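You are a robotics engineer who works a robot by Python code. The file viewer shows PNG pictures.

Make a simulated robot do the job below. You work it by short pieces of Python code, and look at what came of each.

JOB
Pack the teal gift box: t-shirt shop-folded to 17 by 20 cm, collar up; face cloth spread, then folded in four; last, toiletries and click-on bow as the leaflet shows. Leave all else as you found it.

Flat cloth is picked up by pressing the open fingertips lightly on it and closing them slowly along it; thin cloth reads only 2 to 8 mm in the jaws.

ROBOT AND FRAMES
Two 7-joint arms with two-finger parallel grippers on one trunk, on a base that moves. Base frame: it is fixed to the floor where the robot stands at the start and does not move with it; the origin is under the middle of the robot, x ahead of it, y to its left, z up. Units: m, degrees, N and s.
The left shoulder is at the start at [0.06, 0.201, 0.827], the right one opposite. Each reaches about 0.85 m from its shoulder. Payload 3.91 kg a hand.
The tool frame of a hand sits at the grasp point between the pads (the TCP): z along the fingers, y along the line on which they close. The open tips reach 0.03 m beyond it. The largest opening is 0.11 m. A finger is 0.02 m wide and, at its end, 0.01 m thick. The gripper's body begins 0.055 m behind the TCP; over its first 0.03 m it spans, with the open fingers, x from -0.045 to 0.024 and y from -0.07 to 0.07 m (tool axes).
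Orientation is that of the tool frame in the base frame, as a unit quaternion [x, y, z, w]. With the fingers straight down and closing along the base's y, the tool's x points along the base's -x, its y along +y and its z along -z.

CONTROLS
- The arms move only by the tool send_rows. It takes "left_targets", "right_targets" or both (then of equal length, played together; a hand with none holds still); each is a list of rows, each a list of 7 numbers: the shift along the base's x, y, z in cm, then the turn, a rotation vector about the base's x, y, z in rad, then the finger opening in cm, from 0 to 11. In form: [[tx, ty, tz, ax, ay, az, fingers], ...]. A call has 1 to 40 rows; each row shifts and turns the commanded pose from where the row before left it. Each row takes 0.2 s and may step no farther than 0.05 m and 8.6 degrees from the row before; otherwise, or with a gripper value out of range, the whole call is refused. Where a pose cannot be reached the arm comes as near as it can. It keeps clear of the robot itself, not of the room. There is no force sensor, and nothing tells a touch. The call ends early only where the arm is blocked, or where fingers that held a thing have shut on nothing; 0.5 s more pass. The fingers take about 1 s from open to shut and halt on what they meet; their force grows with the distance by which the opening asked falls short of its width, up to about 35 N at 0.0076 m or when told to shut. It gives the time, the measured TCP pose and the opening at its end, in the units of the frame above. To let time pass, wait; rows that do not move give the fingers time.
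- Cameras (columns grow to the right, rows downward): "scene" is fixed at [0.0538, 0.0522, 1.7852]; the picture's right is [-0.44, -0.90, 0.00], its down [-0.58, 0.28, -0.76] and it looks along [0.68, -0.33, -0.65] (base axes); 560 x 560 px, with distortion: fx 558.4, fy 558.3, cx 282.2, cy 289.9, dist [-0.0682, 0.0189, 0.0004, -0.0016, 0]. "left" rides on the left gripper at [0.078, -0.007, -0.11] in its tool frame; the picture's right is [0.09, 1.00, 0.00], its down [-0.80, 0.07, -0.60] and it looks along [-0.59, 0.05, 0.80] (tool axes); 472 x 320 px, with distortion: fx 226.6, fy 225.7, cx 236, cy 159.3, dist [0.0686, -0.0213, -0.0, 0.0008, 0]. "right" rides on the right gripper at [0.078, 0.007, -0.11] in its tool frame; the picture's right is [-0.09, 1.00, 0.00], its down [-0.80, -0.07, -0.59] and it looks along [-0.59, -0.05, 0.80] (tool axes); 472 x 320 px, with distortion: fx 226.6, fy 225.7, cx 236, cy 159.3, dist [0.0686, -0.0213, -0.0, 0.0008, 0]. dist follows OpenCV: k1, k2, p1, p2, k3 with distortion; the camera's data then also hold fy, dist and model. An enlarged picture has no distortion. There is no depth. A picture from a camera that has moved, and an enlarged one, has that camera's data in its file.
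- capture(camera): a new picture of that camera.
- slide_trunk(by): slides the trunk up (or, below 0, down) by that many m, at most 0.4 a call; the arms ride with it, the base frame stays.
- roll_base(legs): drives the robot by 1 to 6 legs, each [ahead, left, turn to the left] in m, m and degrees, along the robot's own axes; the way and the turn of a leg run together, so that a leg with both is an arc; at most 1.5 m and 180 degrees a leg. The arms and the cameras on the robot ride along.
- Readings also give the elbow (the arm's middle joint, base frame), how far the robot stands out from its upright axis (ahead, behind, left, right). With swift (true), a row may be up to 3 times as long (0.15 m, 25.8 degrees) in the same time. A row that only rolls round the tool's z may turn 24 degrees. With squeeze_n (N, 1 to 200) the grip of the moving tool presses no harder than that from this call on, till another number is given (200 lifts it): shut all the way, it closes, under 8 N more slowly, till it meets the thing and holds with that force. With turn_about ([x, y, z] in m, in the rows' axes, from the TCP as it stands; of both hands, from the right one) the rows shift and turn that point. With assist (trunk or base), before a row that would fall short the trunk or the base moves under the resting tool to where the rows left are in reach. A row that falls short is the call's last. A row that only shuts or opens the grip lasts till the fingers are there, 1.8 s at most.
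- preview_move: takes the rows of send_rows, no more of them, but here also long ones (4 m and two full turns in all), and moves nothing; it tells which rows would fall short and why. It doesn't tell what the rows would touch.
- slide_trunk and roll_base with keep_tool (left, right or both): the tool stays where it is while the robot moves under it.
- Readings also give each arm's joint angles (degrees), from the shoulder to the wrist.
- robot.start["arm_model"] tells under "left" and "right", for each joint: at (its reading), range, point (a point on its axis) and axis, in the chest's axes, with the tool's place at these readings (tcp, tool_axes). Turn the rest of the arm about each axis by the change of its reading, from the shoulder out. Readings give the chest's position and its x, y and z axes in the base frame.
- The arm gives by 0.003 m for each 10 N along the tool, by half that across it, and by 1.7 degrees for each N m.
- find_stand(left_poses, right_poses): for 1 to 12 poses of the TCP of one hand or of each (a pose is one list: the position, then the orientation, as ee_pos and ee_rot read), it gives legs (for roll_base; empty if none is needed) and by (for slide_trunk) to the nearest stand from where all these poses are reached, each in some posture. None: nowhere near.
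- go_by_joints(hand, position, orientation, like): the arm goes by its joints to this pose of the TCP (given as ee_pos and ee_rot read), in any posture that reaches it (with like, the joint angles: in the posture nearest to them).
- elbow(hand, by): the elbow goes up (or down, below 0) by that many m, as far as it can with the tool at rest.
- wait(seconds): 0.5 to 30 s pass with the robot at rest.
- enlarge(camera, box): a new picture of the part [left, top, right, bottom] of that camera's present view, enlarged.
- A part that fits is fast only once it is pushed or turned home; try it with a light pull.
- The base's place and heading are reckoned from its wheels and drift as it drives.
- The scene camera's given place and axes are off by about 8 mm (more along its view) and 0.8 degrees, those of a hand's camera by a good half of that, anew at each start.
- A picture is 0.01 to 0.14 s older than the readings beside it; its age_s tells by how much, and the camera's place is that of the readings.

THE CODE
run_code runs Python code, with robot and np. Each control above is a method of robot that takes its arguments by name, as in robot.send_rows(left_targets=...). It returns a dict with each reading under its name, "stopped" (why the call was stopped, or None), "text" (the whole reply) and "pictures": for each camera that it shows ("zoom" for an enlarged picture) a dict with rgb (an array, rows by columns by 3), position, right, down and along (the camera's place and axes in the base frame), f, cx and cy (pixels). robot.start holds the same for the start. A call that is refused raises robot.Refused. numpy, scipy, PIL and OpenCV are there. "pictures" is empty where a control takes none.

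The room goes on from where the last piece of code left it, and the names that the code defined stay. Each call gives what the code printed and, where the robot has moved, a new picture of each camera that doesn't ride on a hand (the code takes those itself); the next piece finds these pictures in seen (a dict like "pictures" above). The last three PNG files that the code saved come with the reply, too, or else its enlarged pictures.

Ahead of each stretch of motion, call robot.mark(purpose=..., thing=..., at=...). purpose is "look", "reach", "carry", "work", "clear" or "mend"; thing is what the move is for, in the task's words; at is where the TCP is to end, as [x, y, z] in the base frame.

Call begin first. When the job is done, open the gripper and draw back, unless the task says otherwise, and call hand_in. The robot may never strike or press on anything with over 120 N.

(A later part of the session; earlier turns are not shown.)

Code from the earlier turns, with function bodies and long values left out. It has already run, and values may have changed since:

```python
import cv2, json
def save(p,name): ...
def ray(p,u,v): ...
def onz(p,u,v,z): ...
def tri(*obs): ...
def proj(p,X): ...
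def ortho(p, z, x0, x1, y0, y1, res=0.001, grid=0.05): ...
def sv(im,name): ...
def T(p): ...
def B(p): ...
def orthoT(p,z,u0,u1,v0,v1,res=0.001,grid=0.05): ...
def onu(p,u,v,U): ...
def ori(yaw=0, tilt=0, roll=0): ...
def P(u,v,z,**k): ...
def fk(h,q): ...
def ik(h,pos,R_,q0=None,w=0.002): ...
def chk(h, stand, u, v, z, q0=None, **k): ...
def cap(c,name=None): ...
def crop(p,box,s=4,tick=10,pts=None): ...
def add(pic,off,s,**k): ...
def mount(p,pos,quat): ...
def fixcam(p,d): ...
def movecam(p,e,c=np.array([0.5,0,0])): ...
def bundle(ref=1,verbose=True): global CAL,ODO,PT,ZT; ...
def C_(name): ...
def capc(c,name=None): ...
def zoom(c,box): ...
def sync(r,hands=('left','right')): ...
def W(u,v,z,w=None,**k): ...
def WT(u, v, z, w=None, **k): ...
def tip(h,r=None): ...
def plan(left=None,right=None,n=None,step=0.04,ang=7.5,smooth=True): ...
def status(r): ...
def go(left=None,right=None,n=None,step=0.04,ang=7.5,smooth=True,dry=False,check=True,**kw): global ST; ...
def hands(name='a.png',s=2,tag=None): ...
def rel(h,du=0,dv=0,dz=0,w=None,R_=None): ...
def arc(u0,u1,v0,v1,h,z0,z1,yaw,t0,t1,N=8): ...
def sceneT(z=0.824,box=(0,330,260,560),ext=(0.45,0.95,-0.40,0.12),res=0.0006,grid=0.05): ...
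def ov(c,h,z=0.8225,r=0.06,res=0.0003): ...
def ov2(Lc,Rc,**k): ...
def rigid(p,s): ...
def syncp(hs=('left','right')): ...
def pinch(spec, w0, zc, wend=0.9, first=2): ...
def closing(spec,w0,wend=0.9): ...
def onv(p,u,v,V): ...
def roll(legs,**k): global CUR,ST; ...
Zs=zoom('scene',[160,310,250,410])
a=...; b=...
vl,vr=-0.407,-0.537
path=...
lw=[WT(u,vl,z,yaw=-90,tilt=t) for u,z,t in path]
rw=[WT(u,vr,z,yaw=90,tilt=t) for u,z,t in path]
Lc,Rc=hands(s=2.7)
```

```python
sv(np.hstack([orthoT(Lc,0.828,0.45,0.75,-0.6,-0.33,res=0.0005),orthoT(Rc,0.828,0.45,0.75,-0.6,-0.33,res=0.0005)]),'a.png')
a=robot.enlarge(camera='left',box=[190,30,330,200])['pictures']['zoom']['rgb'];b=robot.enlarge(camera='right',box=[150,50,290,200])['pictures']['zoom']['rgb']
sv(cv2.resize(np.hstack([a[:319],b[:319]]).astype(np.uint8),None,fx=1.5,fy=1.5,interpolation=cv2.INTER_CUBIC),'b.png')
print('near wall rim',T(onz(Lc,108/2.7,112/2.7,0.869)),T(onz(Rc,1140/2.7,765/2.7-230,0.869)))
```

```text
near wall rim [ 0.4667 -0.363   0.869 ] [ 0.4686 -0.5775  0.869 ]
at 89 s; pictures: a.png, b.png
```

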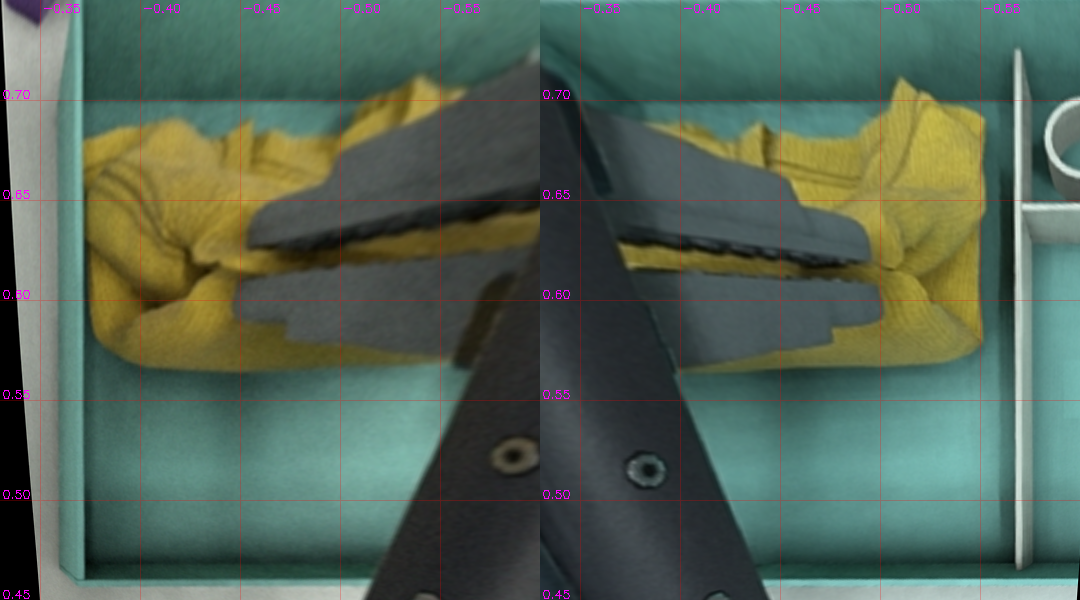

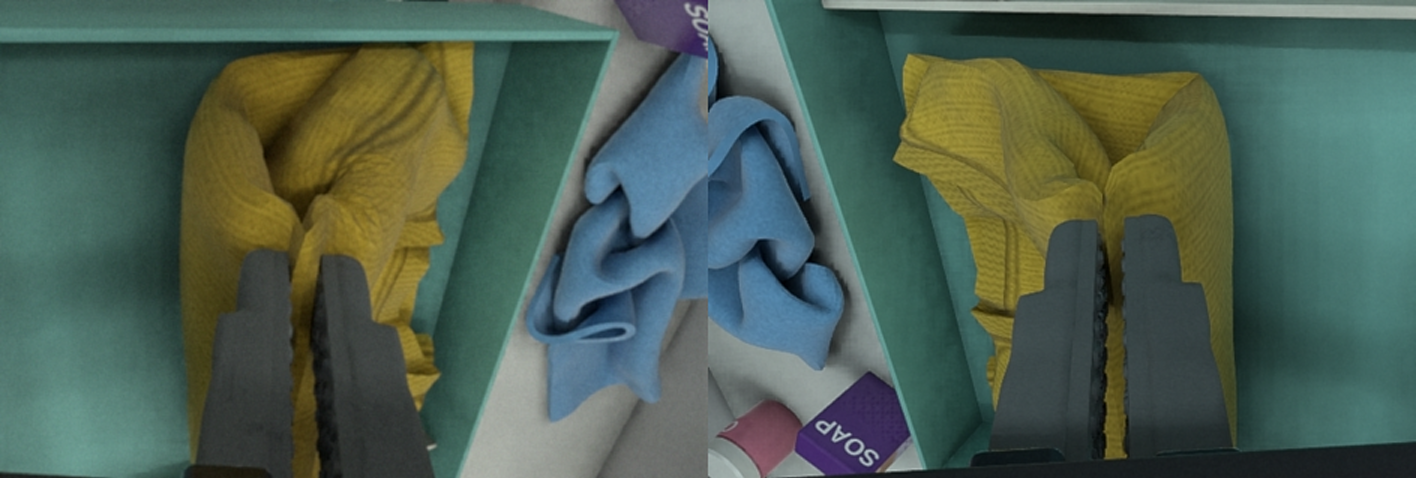

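```python
vl,vr=-0.409,-0.540
path=[(0.540,0.888,18),(0.520,0.862,10),(0.510,0.845,7)]
lw=[WT(u,vl,z,yaw=-90,tilt=t) for u,z,t in path];rw=[WT(u,vr,z,yaw=90,tilt=t) for u,z,t in path]
go(lw,rw,n=[2,2,2])
Lc,Rc=hands(s=2.7)
save(robot.enlarge(camera='scene',box=[160,310,360,510])['pictures']['zoom'],'b.png')
sv(np.hstack([orthoT(Lc,0.832,0.45,0.75,-0.6,-0.33,res=0.0005),orthoT(Rc,0.832,0.45,0.75,-0.6,-0.33,res=0.0005)]),'c.png')
```

```text
t=91.0 stopped=None
 left tip [ 0.5097 -0.4092  0.8456] w 0.0048 err(mm) [-0.3 -0.1  0.6] ang 0.3 q [-52  33  -4 112 -22  48 -26]
 right tip [ 0.5098 -0.5398  0.8453] w 0.0041 err(mm) [-0.3  0.2  0.3] ang 0.3 q [-17   6  -2 131 -31  45 -53]
at 91 s; pictures: scene, a.png, b.png, c.png
```

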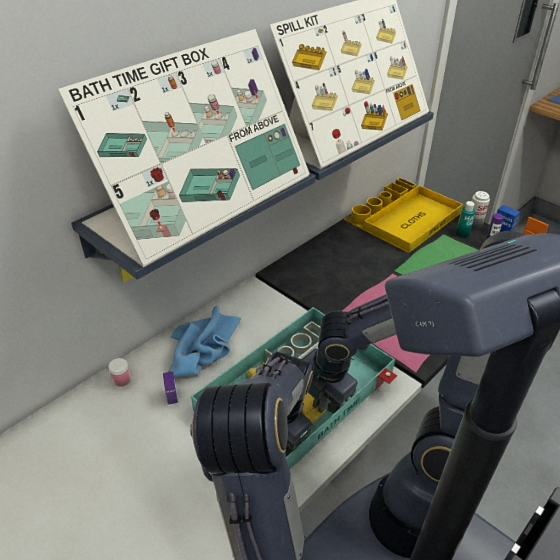

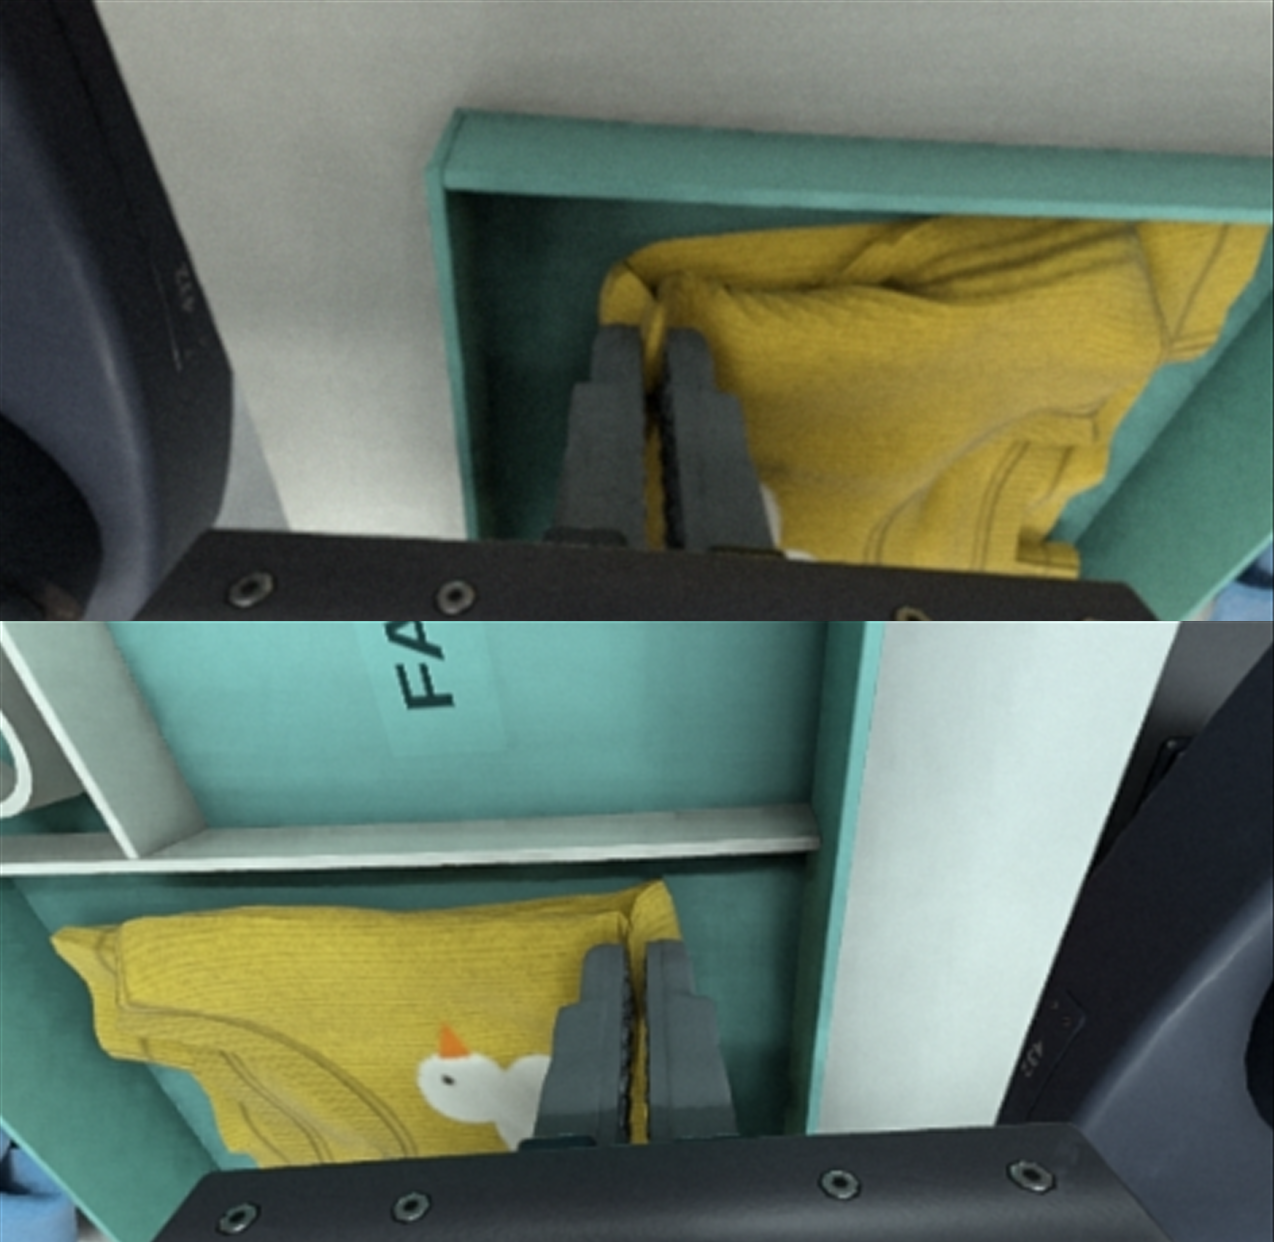

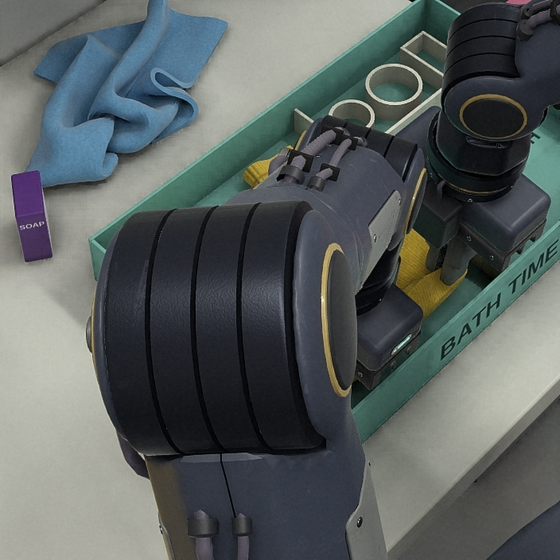

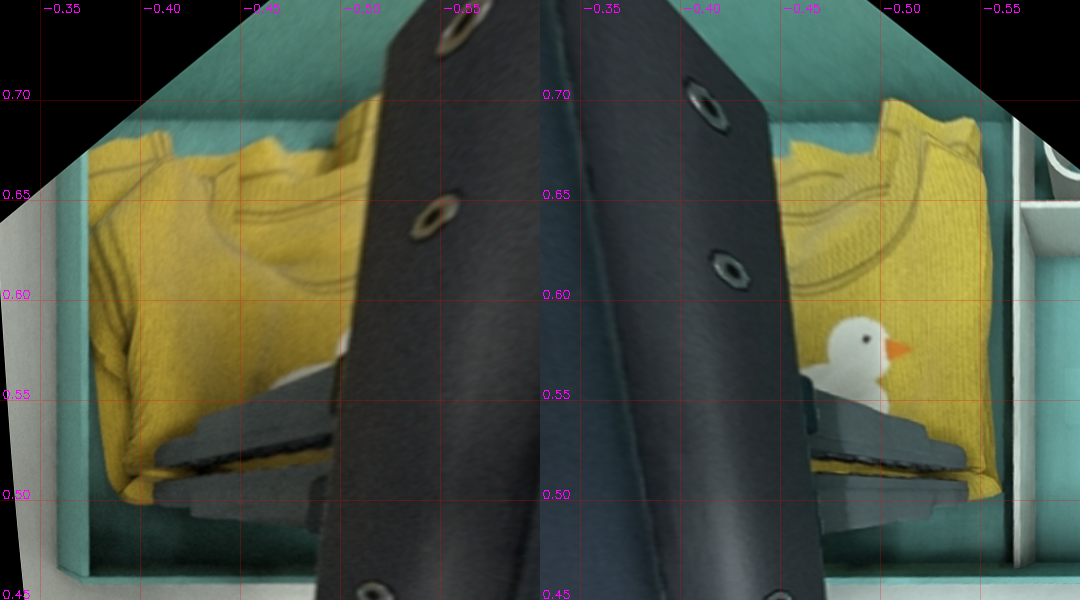

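```python
lw=[WT(0.507,vl,0.843,0.6,yaw=-90,tilt=5),WT(0.508,vl,0.844,2.2,yaw=-90,tilt=3),WT(0.508,vl,0.846,2.2,yaw=-90,tilt=3),WT(0.51,vl,0.885,2.4,yaw=-90,tilt=2),WT(0.56,-0.45,0.975,8,yaw=-90)]
rw=[WT(0.507,vr,0.843,0.6,yaw=90,tilt=5),WT(0.508,vr,0.844,2.2,yaw=90,tilt=3),WT(0.508,vr,0.846,2.2,yaw=90,tilt=3),WT(0.51,vr,0.885,2.4,yaw=90,tilt=2),WT(0.58,-0.60,0.975,8,yaw=90)]
robot.mark(purpose='clear',thing='t-shirt',at=list(lw[-1][0]))
go(lw,rw,n=[1,3,1,2,4])
Lc,Rc=hands(s=2.7,tag='8')
save(robot.enlarge(camera='scene',box=[160,310,360,510])['pictures']['zoom'],'b.png')
Lz=zoom('left',[90,0,400,210]);Rz=zoom('right',[90,0,400,210])
sv(np.hstack([orthoT(Lz,0.833,0.45,0.75,-0.6,-0.33,res=0.0005),orthoT(Rz,0.833,0.45,0.75,-0.6,-0.33,res=0.0005)]),'c.png')
```

```text
t=94.0 stopped=None
 left tip [ 0.5595 -0.4507  0.9754] w 0.0799 err(mm) [-0.5 -0.7  0.4] ang 0.1 q [-48  36   1  80 -14  80 -37]
 right tip [ 0.5792 -0.6006  0.9748] w 0.0797 err(mm) [-0.9 -0.5 -0.2] ang 0.1 q [-12   7  -4  99 -20  78 -76]
at 94 s; pictures: scene, a.png, b.png, c.png
```

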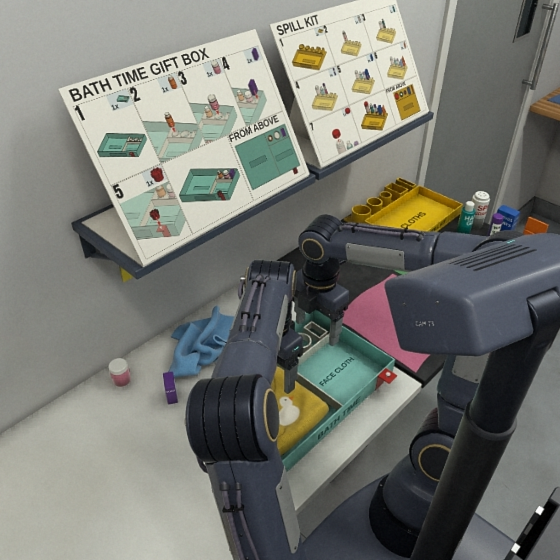

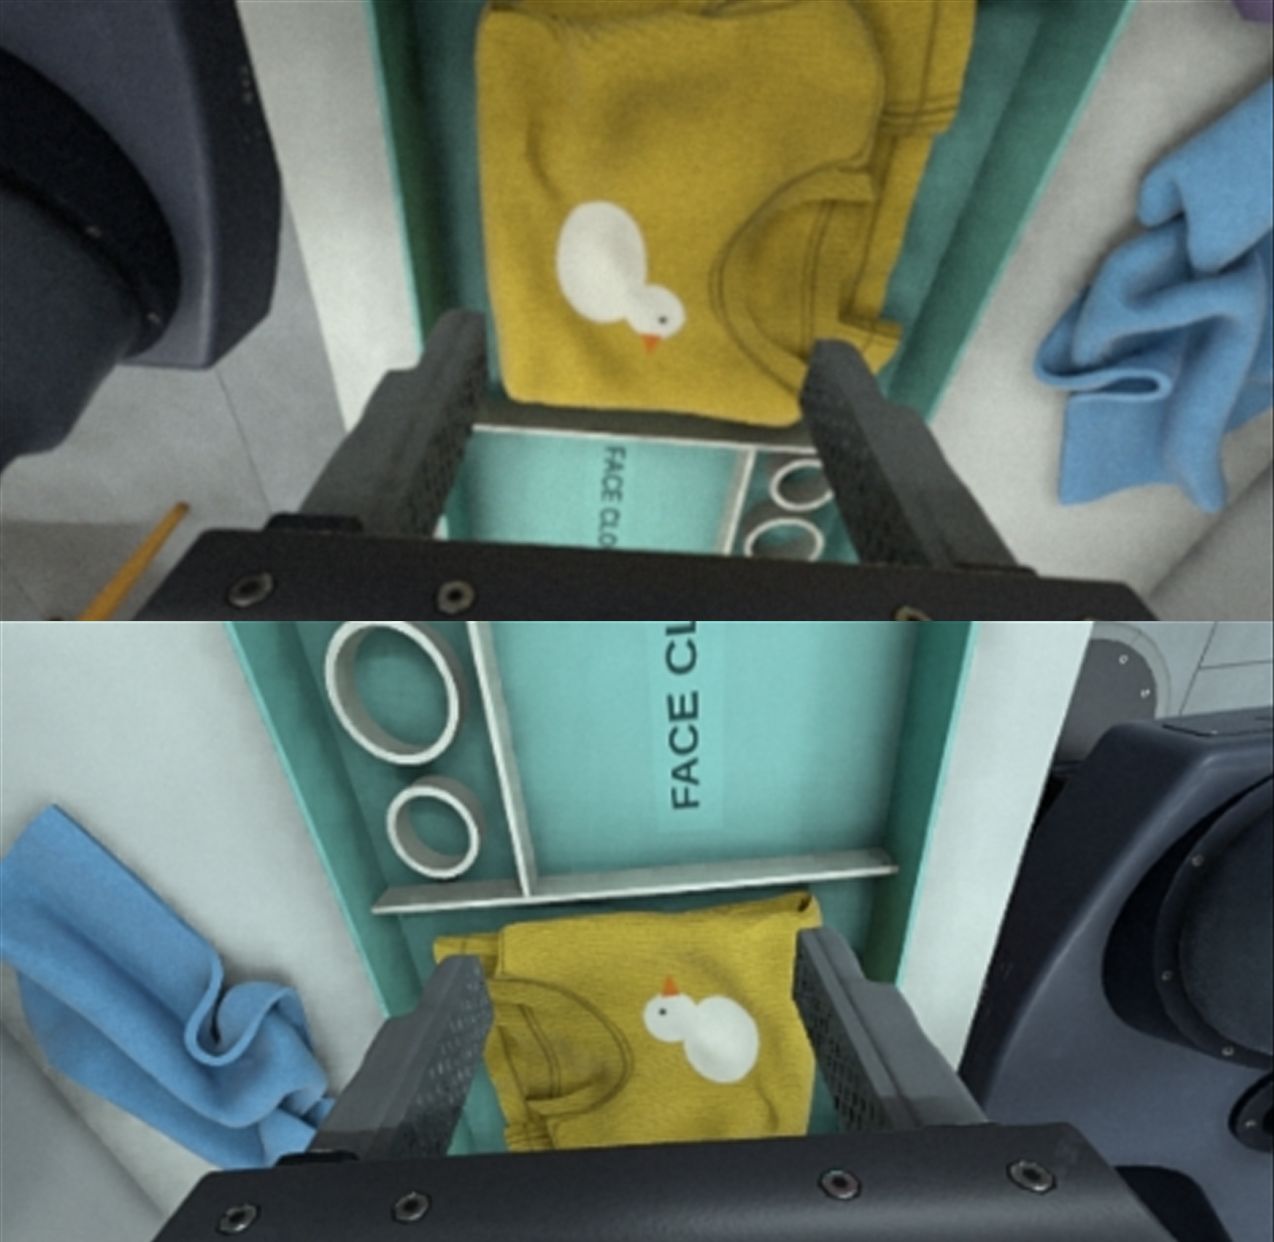

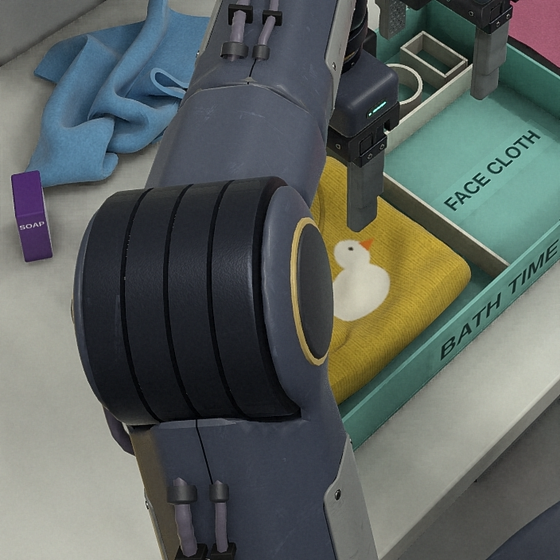

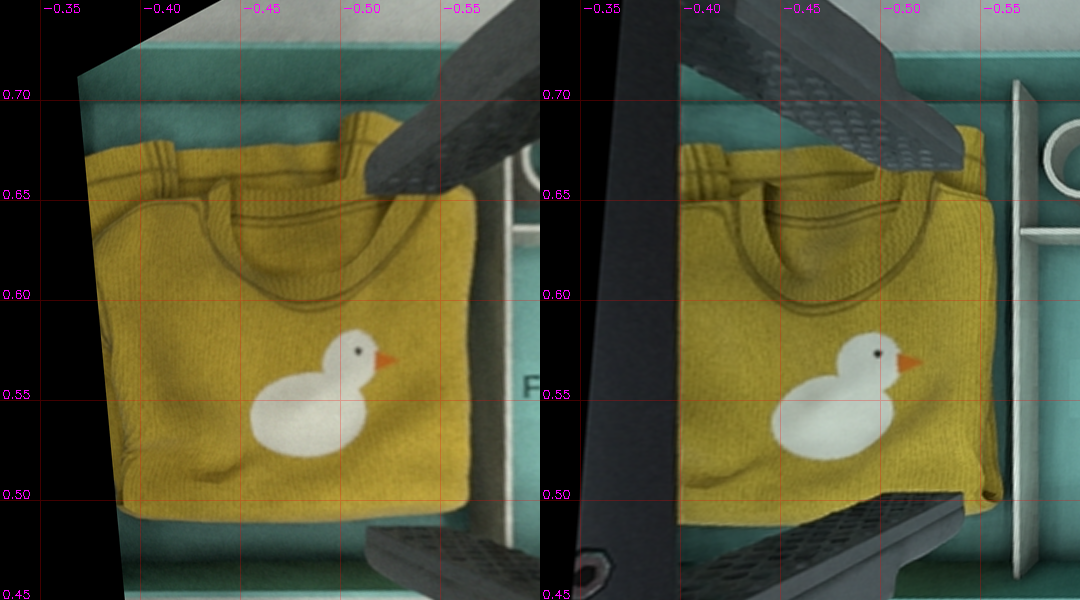

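```python
Zs=zoom('scene',[160,295,250,385]);Lz=zoom('left',[370,10,472,200]);Rz=zoom('right',[0,55,140,215])
print(Lz['rgb'].shape,Rz['rgb'].shape)
sv(cv2.resize(Zs['rgb'].astype(np.uint8),None,fx=1.5,fy=1.5,interpolation=cv2.INTER_CUBIC),'a.png')
sv(np.hstack([orthoT(c,0.824,0.74,0.96,-0.66,-0.36,res=0.0005) for c in (Zs,C_('L2'))]),'b.png')
sv(np.hstack([orthoT(c,0.824,0.74,0.96,-0.66,-0.36,res=0.0005) for c in (Lz,Rz)]),'c.png')
```

```text
(319, 472, 3) (319, 472, 3)
at 94 s; pictures: a.png, b.png, c.png
```

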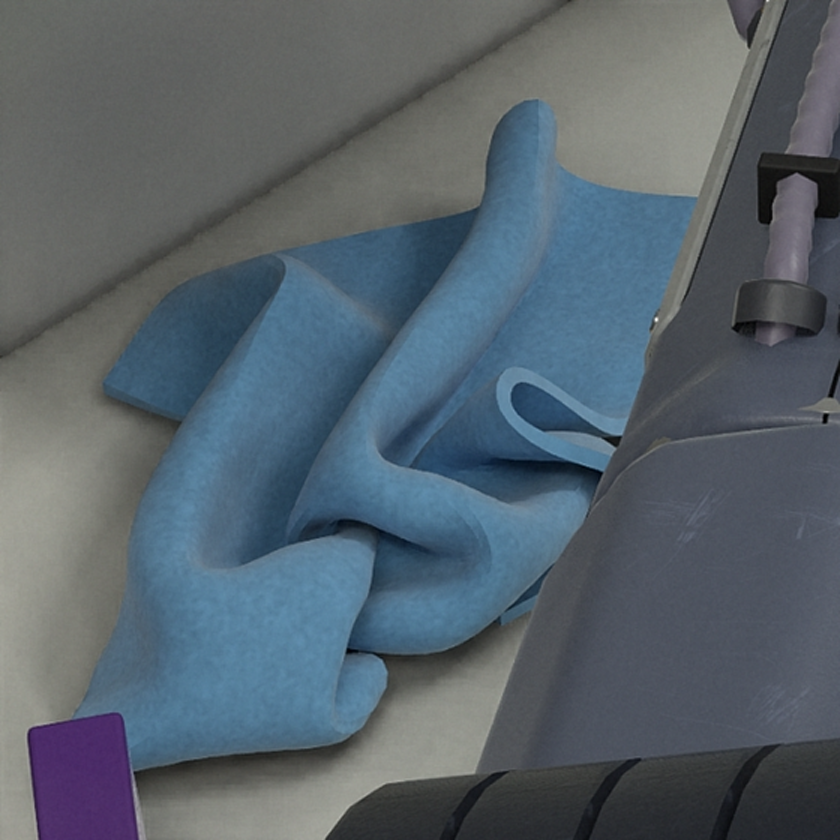

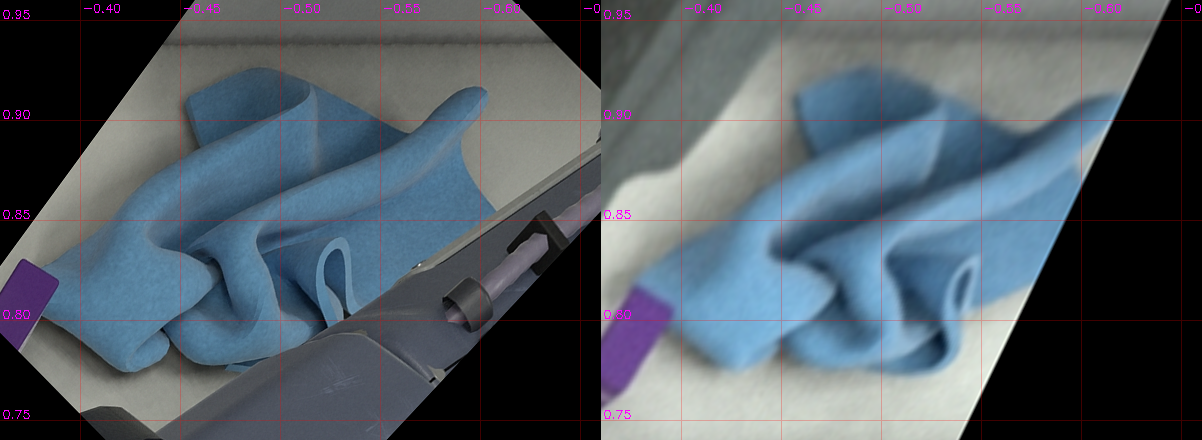

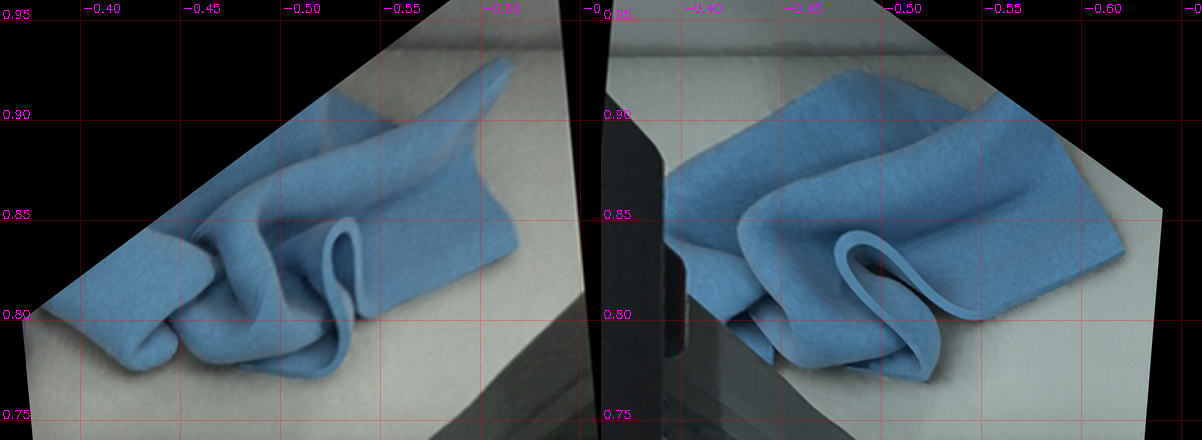

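```python
syncp()
dg=np.array([0.345,0.939]);ca=np.array([0.8355,-0.6205])
pc=ca+dg*(0.017+0.021)
def WY(u,v,z,w=None,**k): return WT(u,v,z,w,**k)
rw=[WT(0.66,-0.595,0.935,6,yaw=45,tilt=15),WT(0.75,-0.59,0.895,4.2,yaw=0,tilt=22),WT(0.815,-0.59,0.872,4.2,yaw=-20,tilt=10),WT(pc[0]-0.005,pc[1]-0.003,0.862,4.2,yaw=-20)]
lw=[WT(0.57,-0.42,0.98,9,yaw=-90),WT(0.575,-0.39,0.985,10,yaw=-90),WT(0.58,-0.37,0.99,11,yaw=-90),WT(0.58,-0.36,0.99,11,yaw=-90)]
go(lw,rw,dry=True)
robot.mark(purpose='reach',thing='face cloth',at=list(WT(*pc,0.824,yaw=-20)[0]))
r=go(lw,rw); print(T(r['right_elbow']))
Lc,Rc=hands(s=2.7,tag='9')
Lz=zoom('left',[90,0,400,210])
sv(np.hstack([orthoT(Lz,0.833,0.45,0.75,-0.6,-0.33,res=0.0005),ov(Rc,'right',z=0.824,res=0.0002)[:600]]),'c.png')
```

```text
20 rows; every row is in reach
t=99.1 stopped=None
 left tip [ 0.5808 -0.3589  0.989 ] w 0.1100 err(mm) [ 0.7  1.  -1. ] ang 0.2 q [-40  26   0  86 -16  81 -46]
 right tip [ 0.8446 -0.5874  0.8617] w 0.0416 err(mm) [ 1.1  0.4 -0.3] ang 0.2 q [ -8  60 -18  36  -5  85  20]
[ 0.5321 -0.5849  1.128 ]
at 99 s; pictures: scene, a.png, c.png
```

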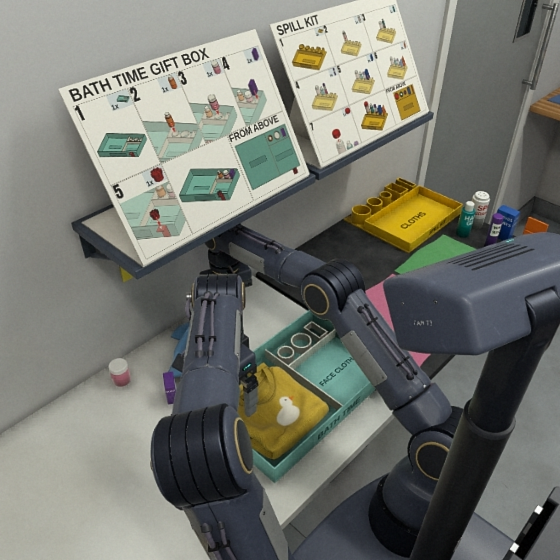

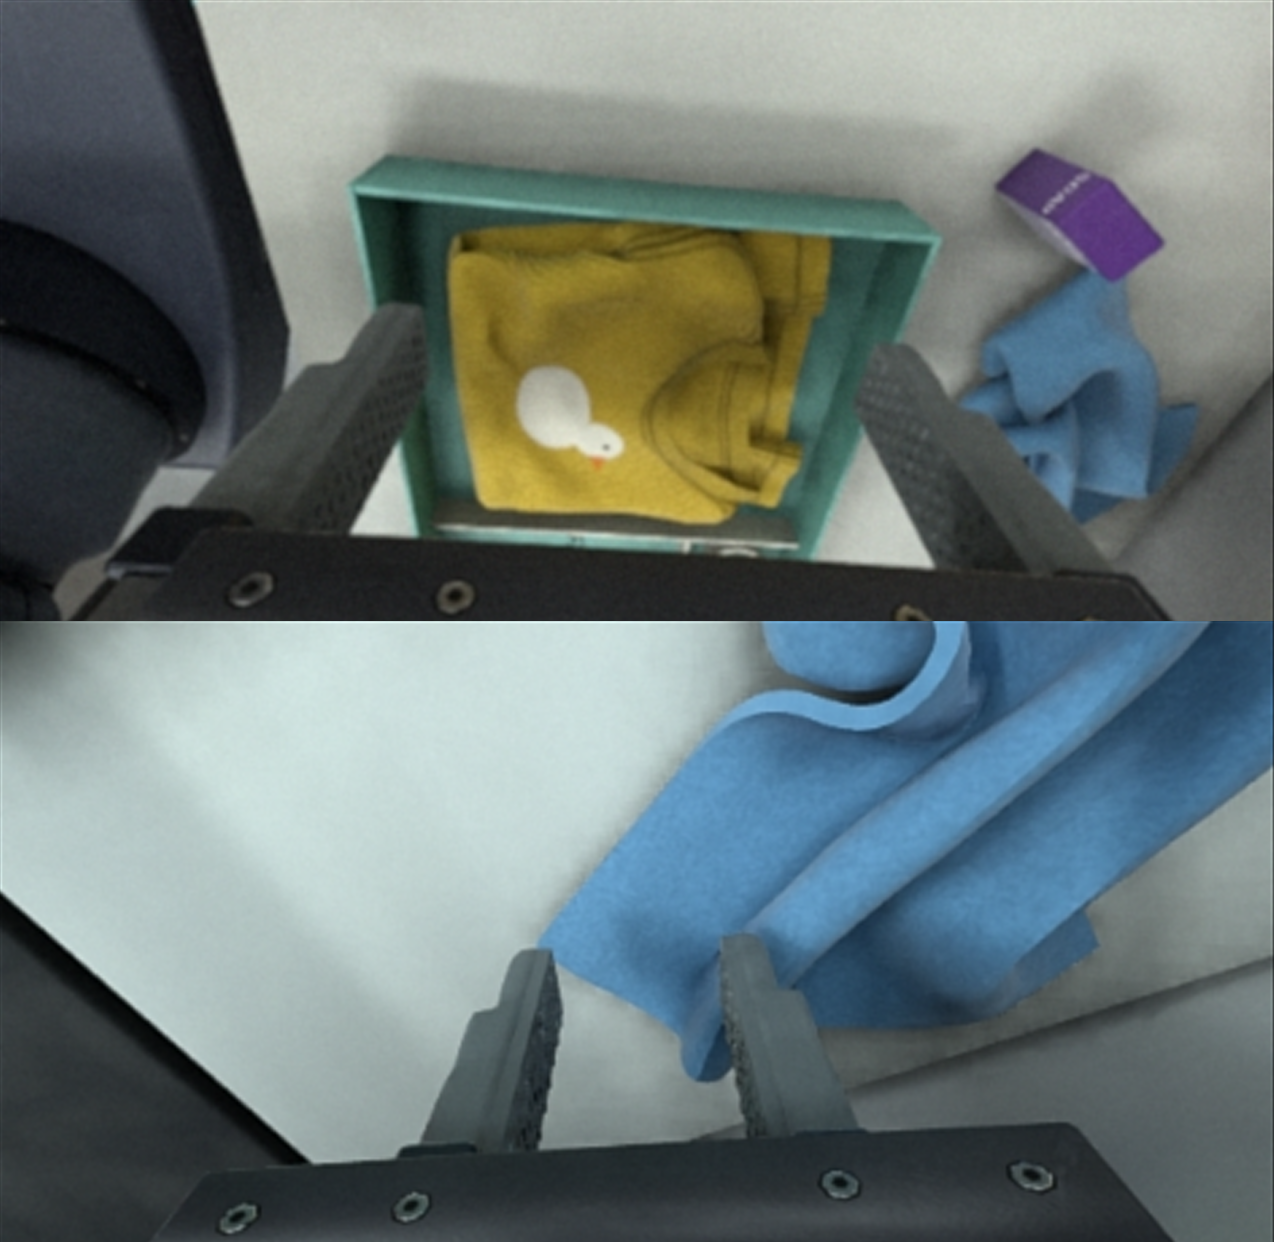

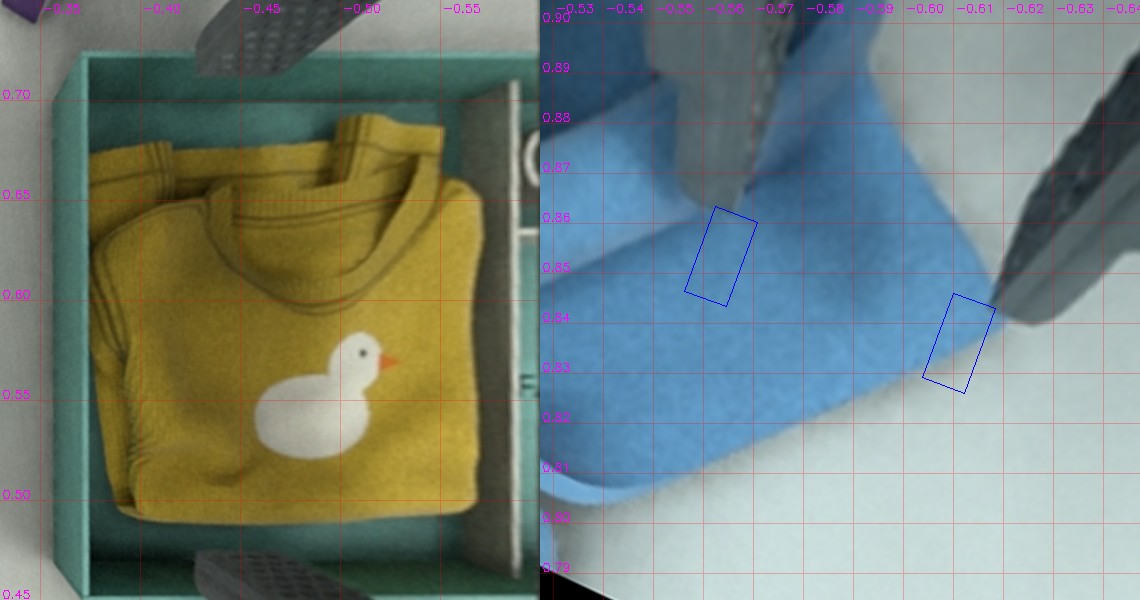

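```python
syncp(('right',))
dg=np.array([0.32,0.947])
go(None,[WT(0.850,-0.5855,0.835,4.2,yaw=-19),WT(0.850,-0.5855,0.8212,4.2,yaw=-19)],n=[2,2])
closing({'right':dg},4.2,0.9)
Lc,Rc=hands(s=2.7)
```

```text
t=100.2 stopped=None
 left tip [ 0.5801 -0.3588  0.9893] w 0.1100 err(mm) [-0.1  1.1 -0.7] ang 0.4 q [-40  26   0  86 -16  81 -46]
 right tip [ 0.8497 -0.585   0.8272] w 0.0413 err(mm) [-0.3  0.4  6. ] ang 0.4 q [ -6  63 -17  37  -5  80  19]
t=107.2 stopped=None
 left tip [ 0.5805 -0.3588  0.9891] w 0.1100 err(mm) [ 0.4  1.1 -0.9] ang 0.2 q [-40  26   0  86 -16  81 -47]
 right tip [ 0.8553 -0.5704  0.8273] w 0.0052 err(mm) [-0.2 -0.6  5.6] ang 0.4 q [ -7  64 -17  35  -5  82  20]
at 107 s; pictures: scene, a.png
```

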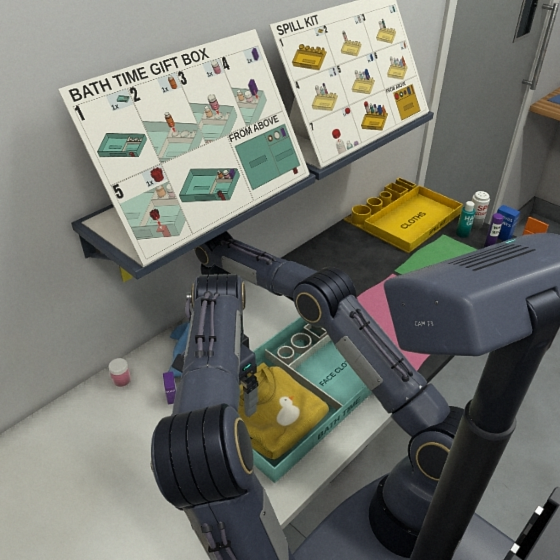

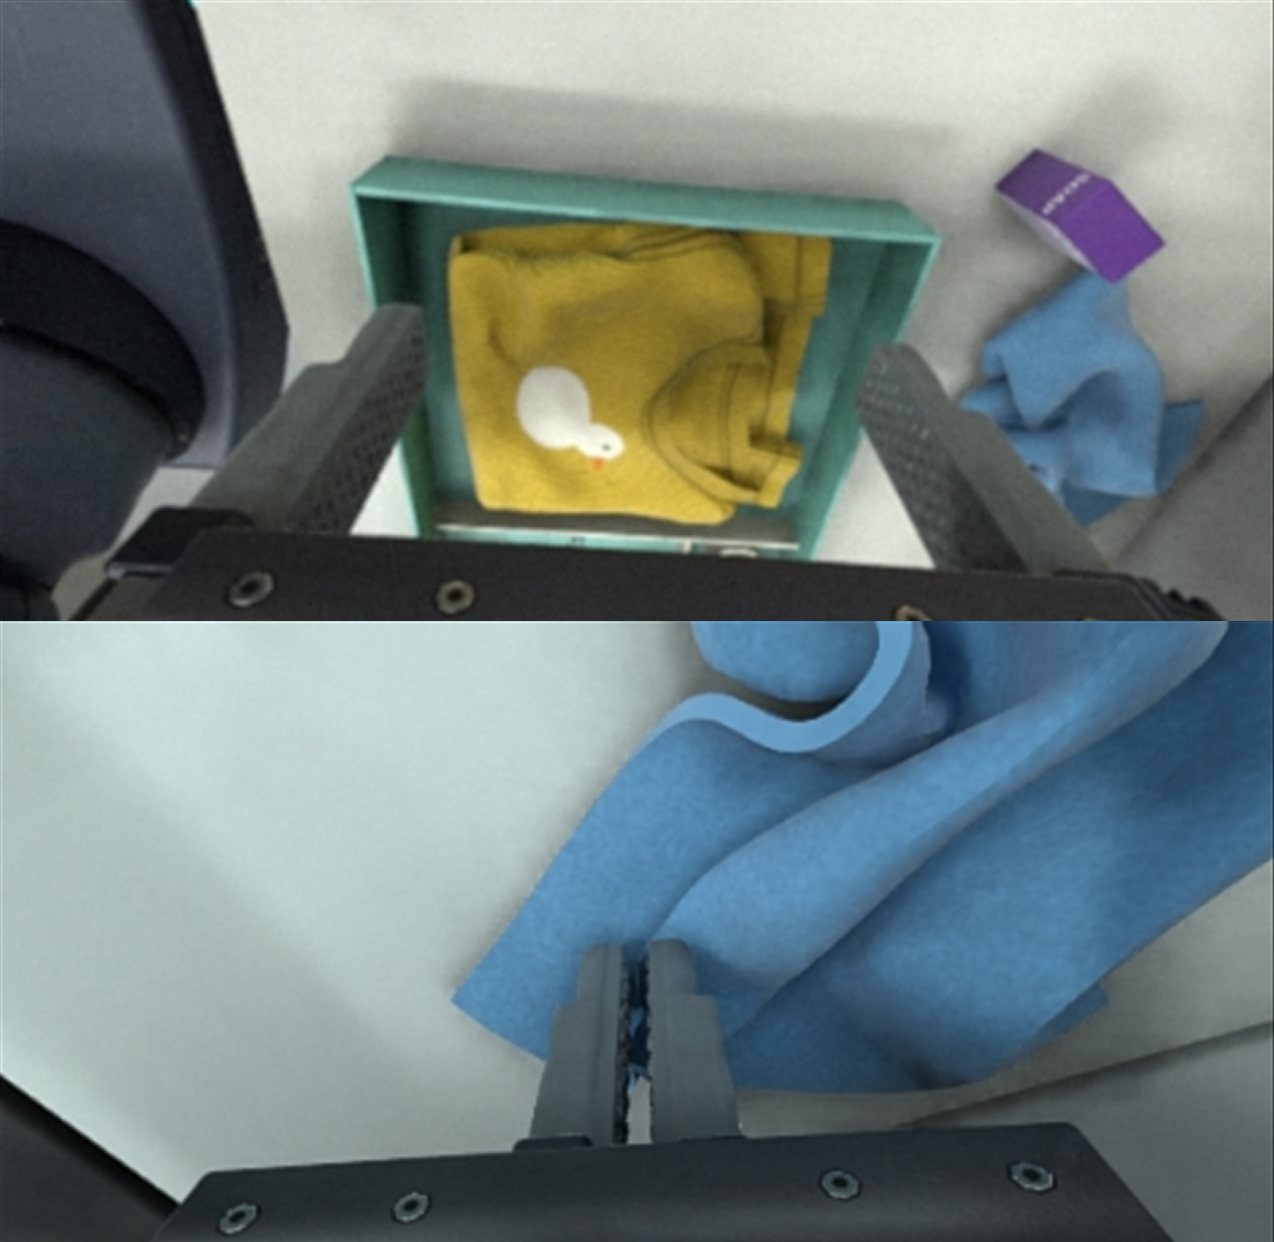

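```python
a=robot.enlarge(camera='right',box=[170,90,320,200])['pictures']['zoom']['rgb']
sv(cv2.resize(a.astype(np.uint8),None,fx=2,fy=2,interpolation=cv2.INTER_CUBIC),'a.png')
sv(orthoT(Rc,0.826,0.76,0.96,-0.66,-0.40,res=0.0004,grid=0.02),'b.png')
```

```text
at 107 s; pictures: a.png, b.png
```

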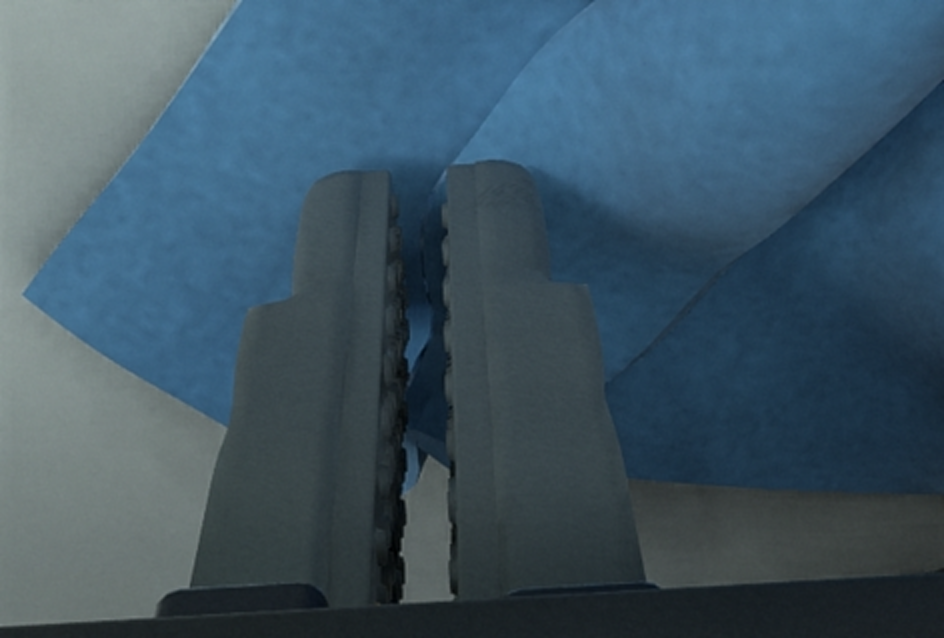

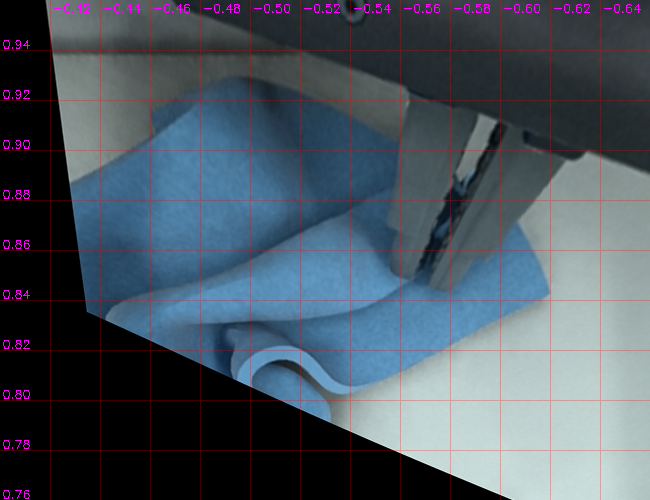

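```python
e1=np.array([-0.42,0.907]);e2=np.array([0.907,0.42]);ca=np.array([0.843,-0.620])
pc=ca+0.035*e1+0.0125*e2
robot.mark(purpose='mend',thing='face cloth',at=list(WT(*pc,0.824,yaw=20)[0]))
go(None,[WT(0.8545,-0.573,0.832,1.5,yaw=-19),WT(0.853,-0.576,0.855,3.5,yaw=-12),WT(*pc,0.848,4.2,yaw=20)],n=[2,2,4])
Lc,Rc=hands(s=2.7)
sv(ov(Rc,'right',z=0.824,res=0.0002),'b.png')
```

```text
t=109.5 stopped=None
 left tip [ 0.5809 -0.3589  0.989 ] w 0.1100 err(mm) [ 0.8  1.  -1. ] ang 0.2 q [-40  26   0  86 -16  81 -46]
 right tip [ 0.8391 -0.5835  0.8482] w 0.0433 err(mm) [-0.4 -0.4  0.2] ang 0.3 q [ -6  59 -12  40 -10  81 -18]
at 110 s; pictures: scene, a.png, b.png
```

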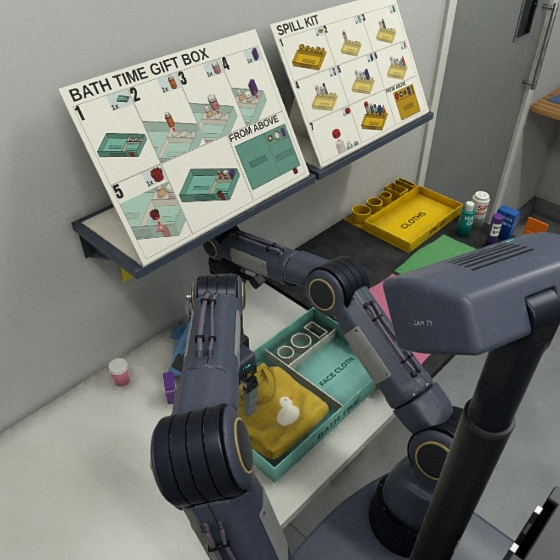

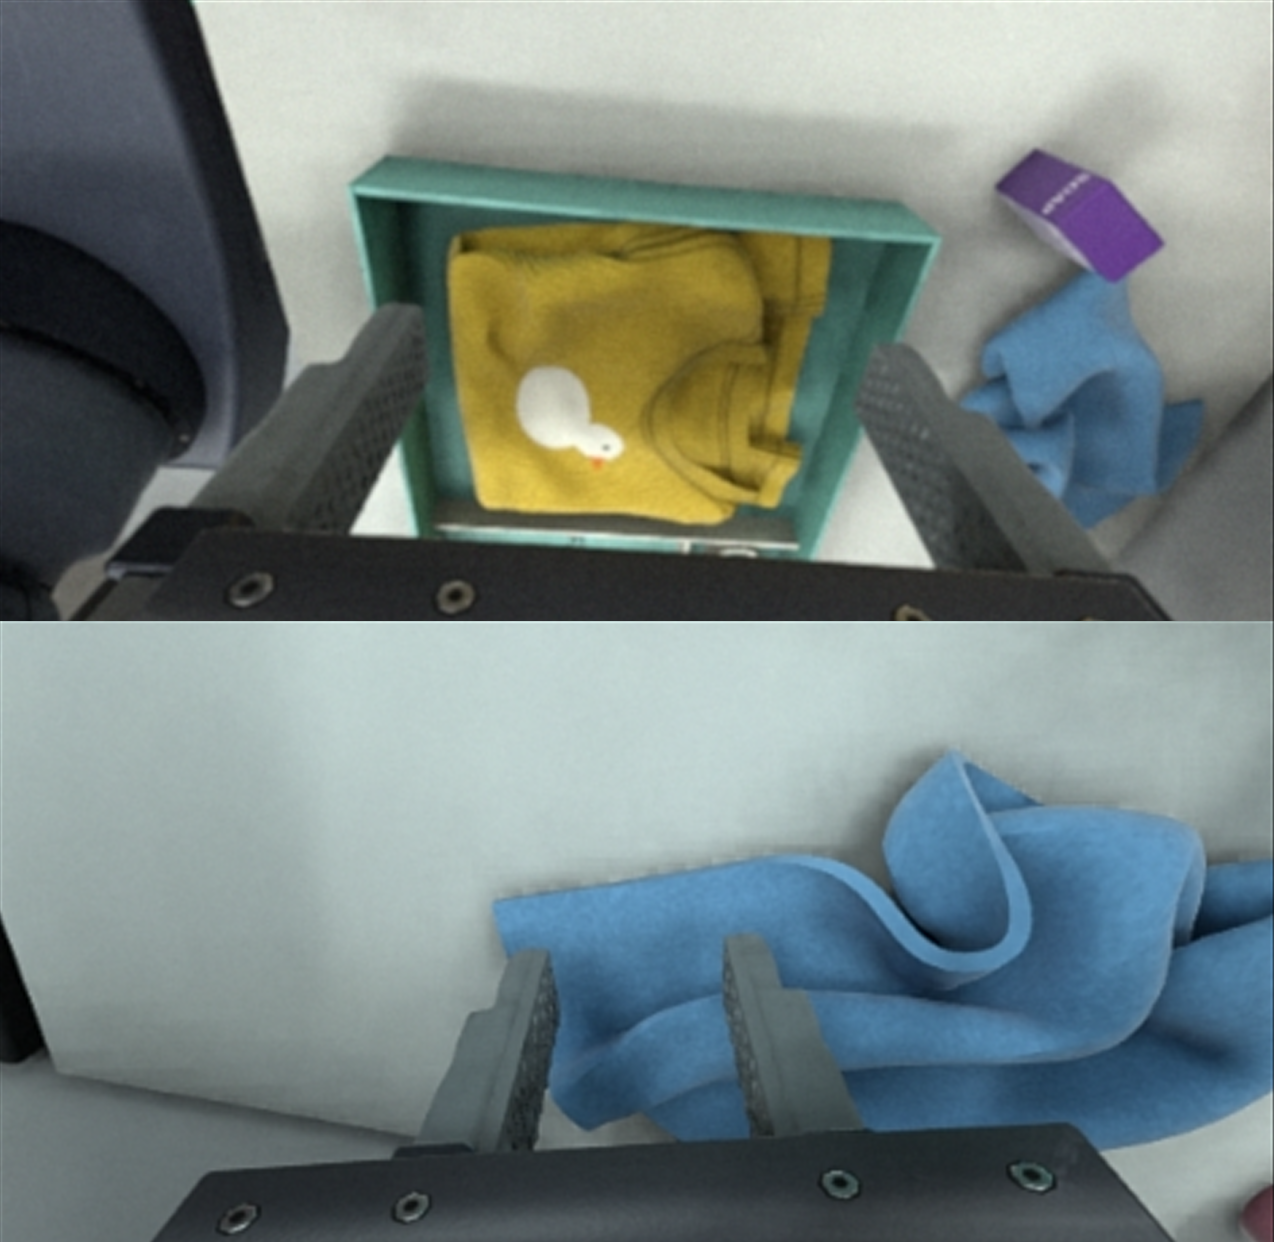

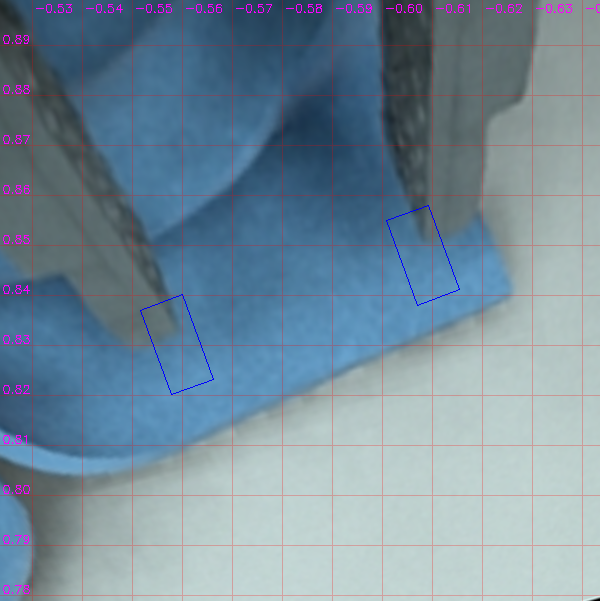

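```python
pc=np.array([0.8391,-0.5835])-0.003*e2-0.004*e1
go(None,[WT(*pc,0.835,yaw=20),WT(*pc,0.8212,yaw=20)],n=[2,2])
Lc,Rc=hands(s=2.7)
```

```text
t=111.2 stopped=None
 left tip [ 0.5808 -0.3588  0.9889] w 0.1100 err(mm) [ 0.7  1.2 -1.1] ang 0.2 q [-40  26   0  86 -16  81 -46]
 right tip [ 0.8378 -0.5887  0.8237] w 0.0410 err(mm) [-0.1 -0.3  2.5] ang 0.2 q [ -5  60 -12  43 -10  78 -18]
at 111 s; pictures: scene, a.png
```

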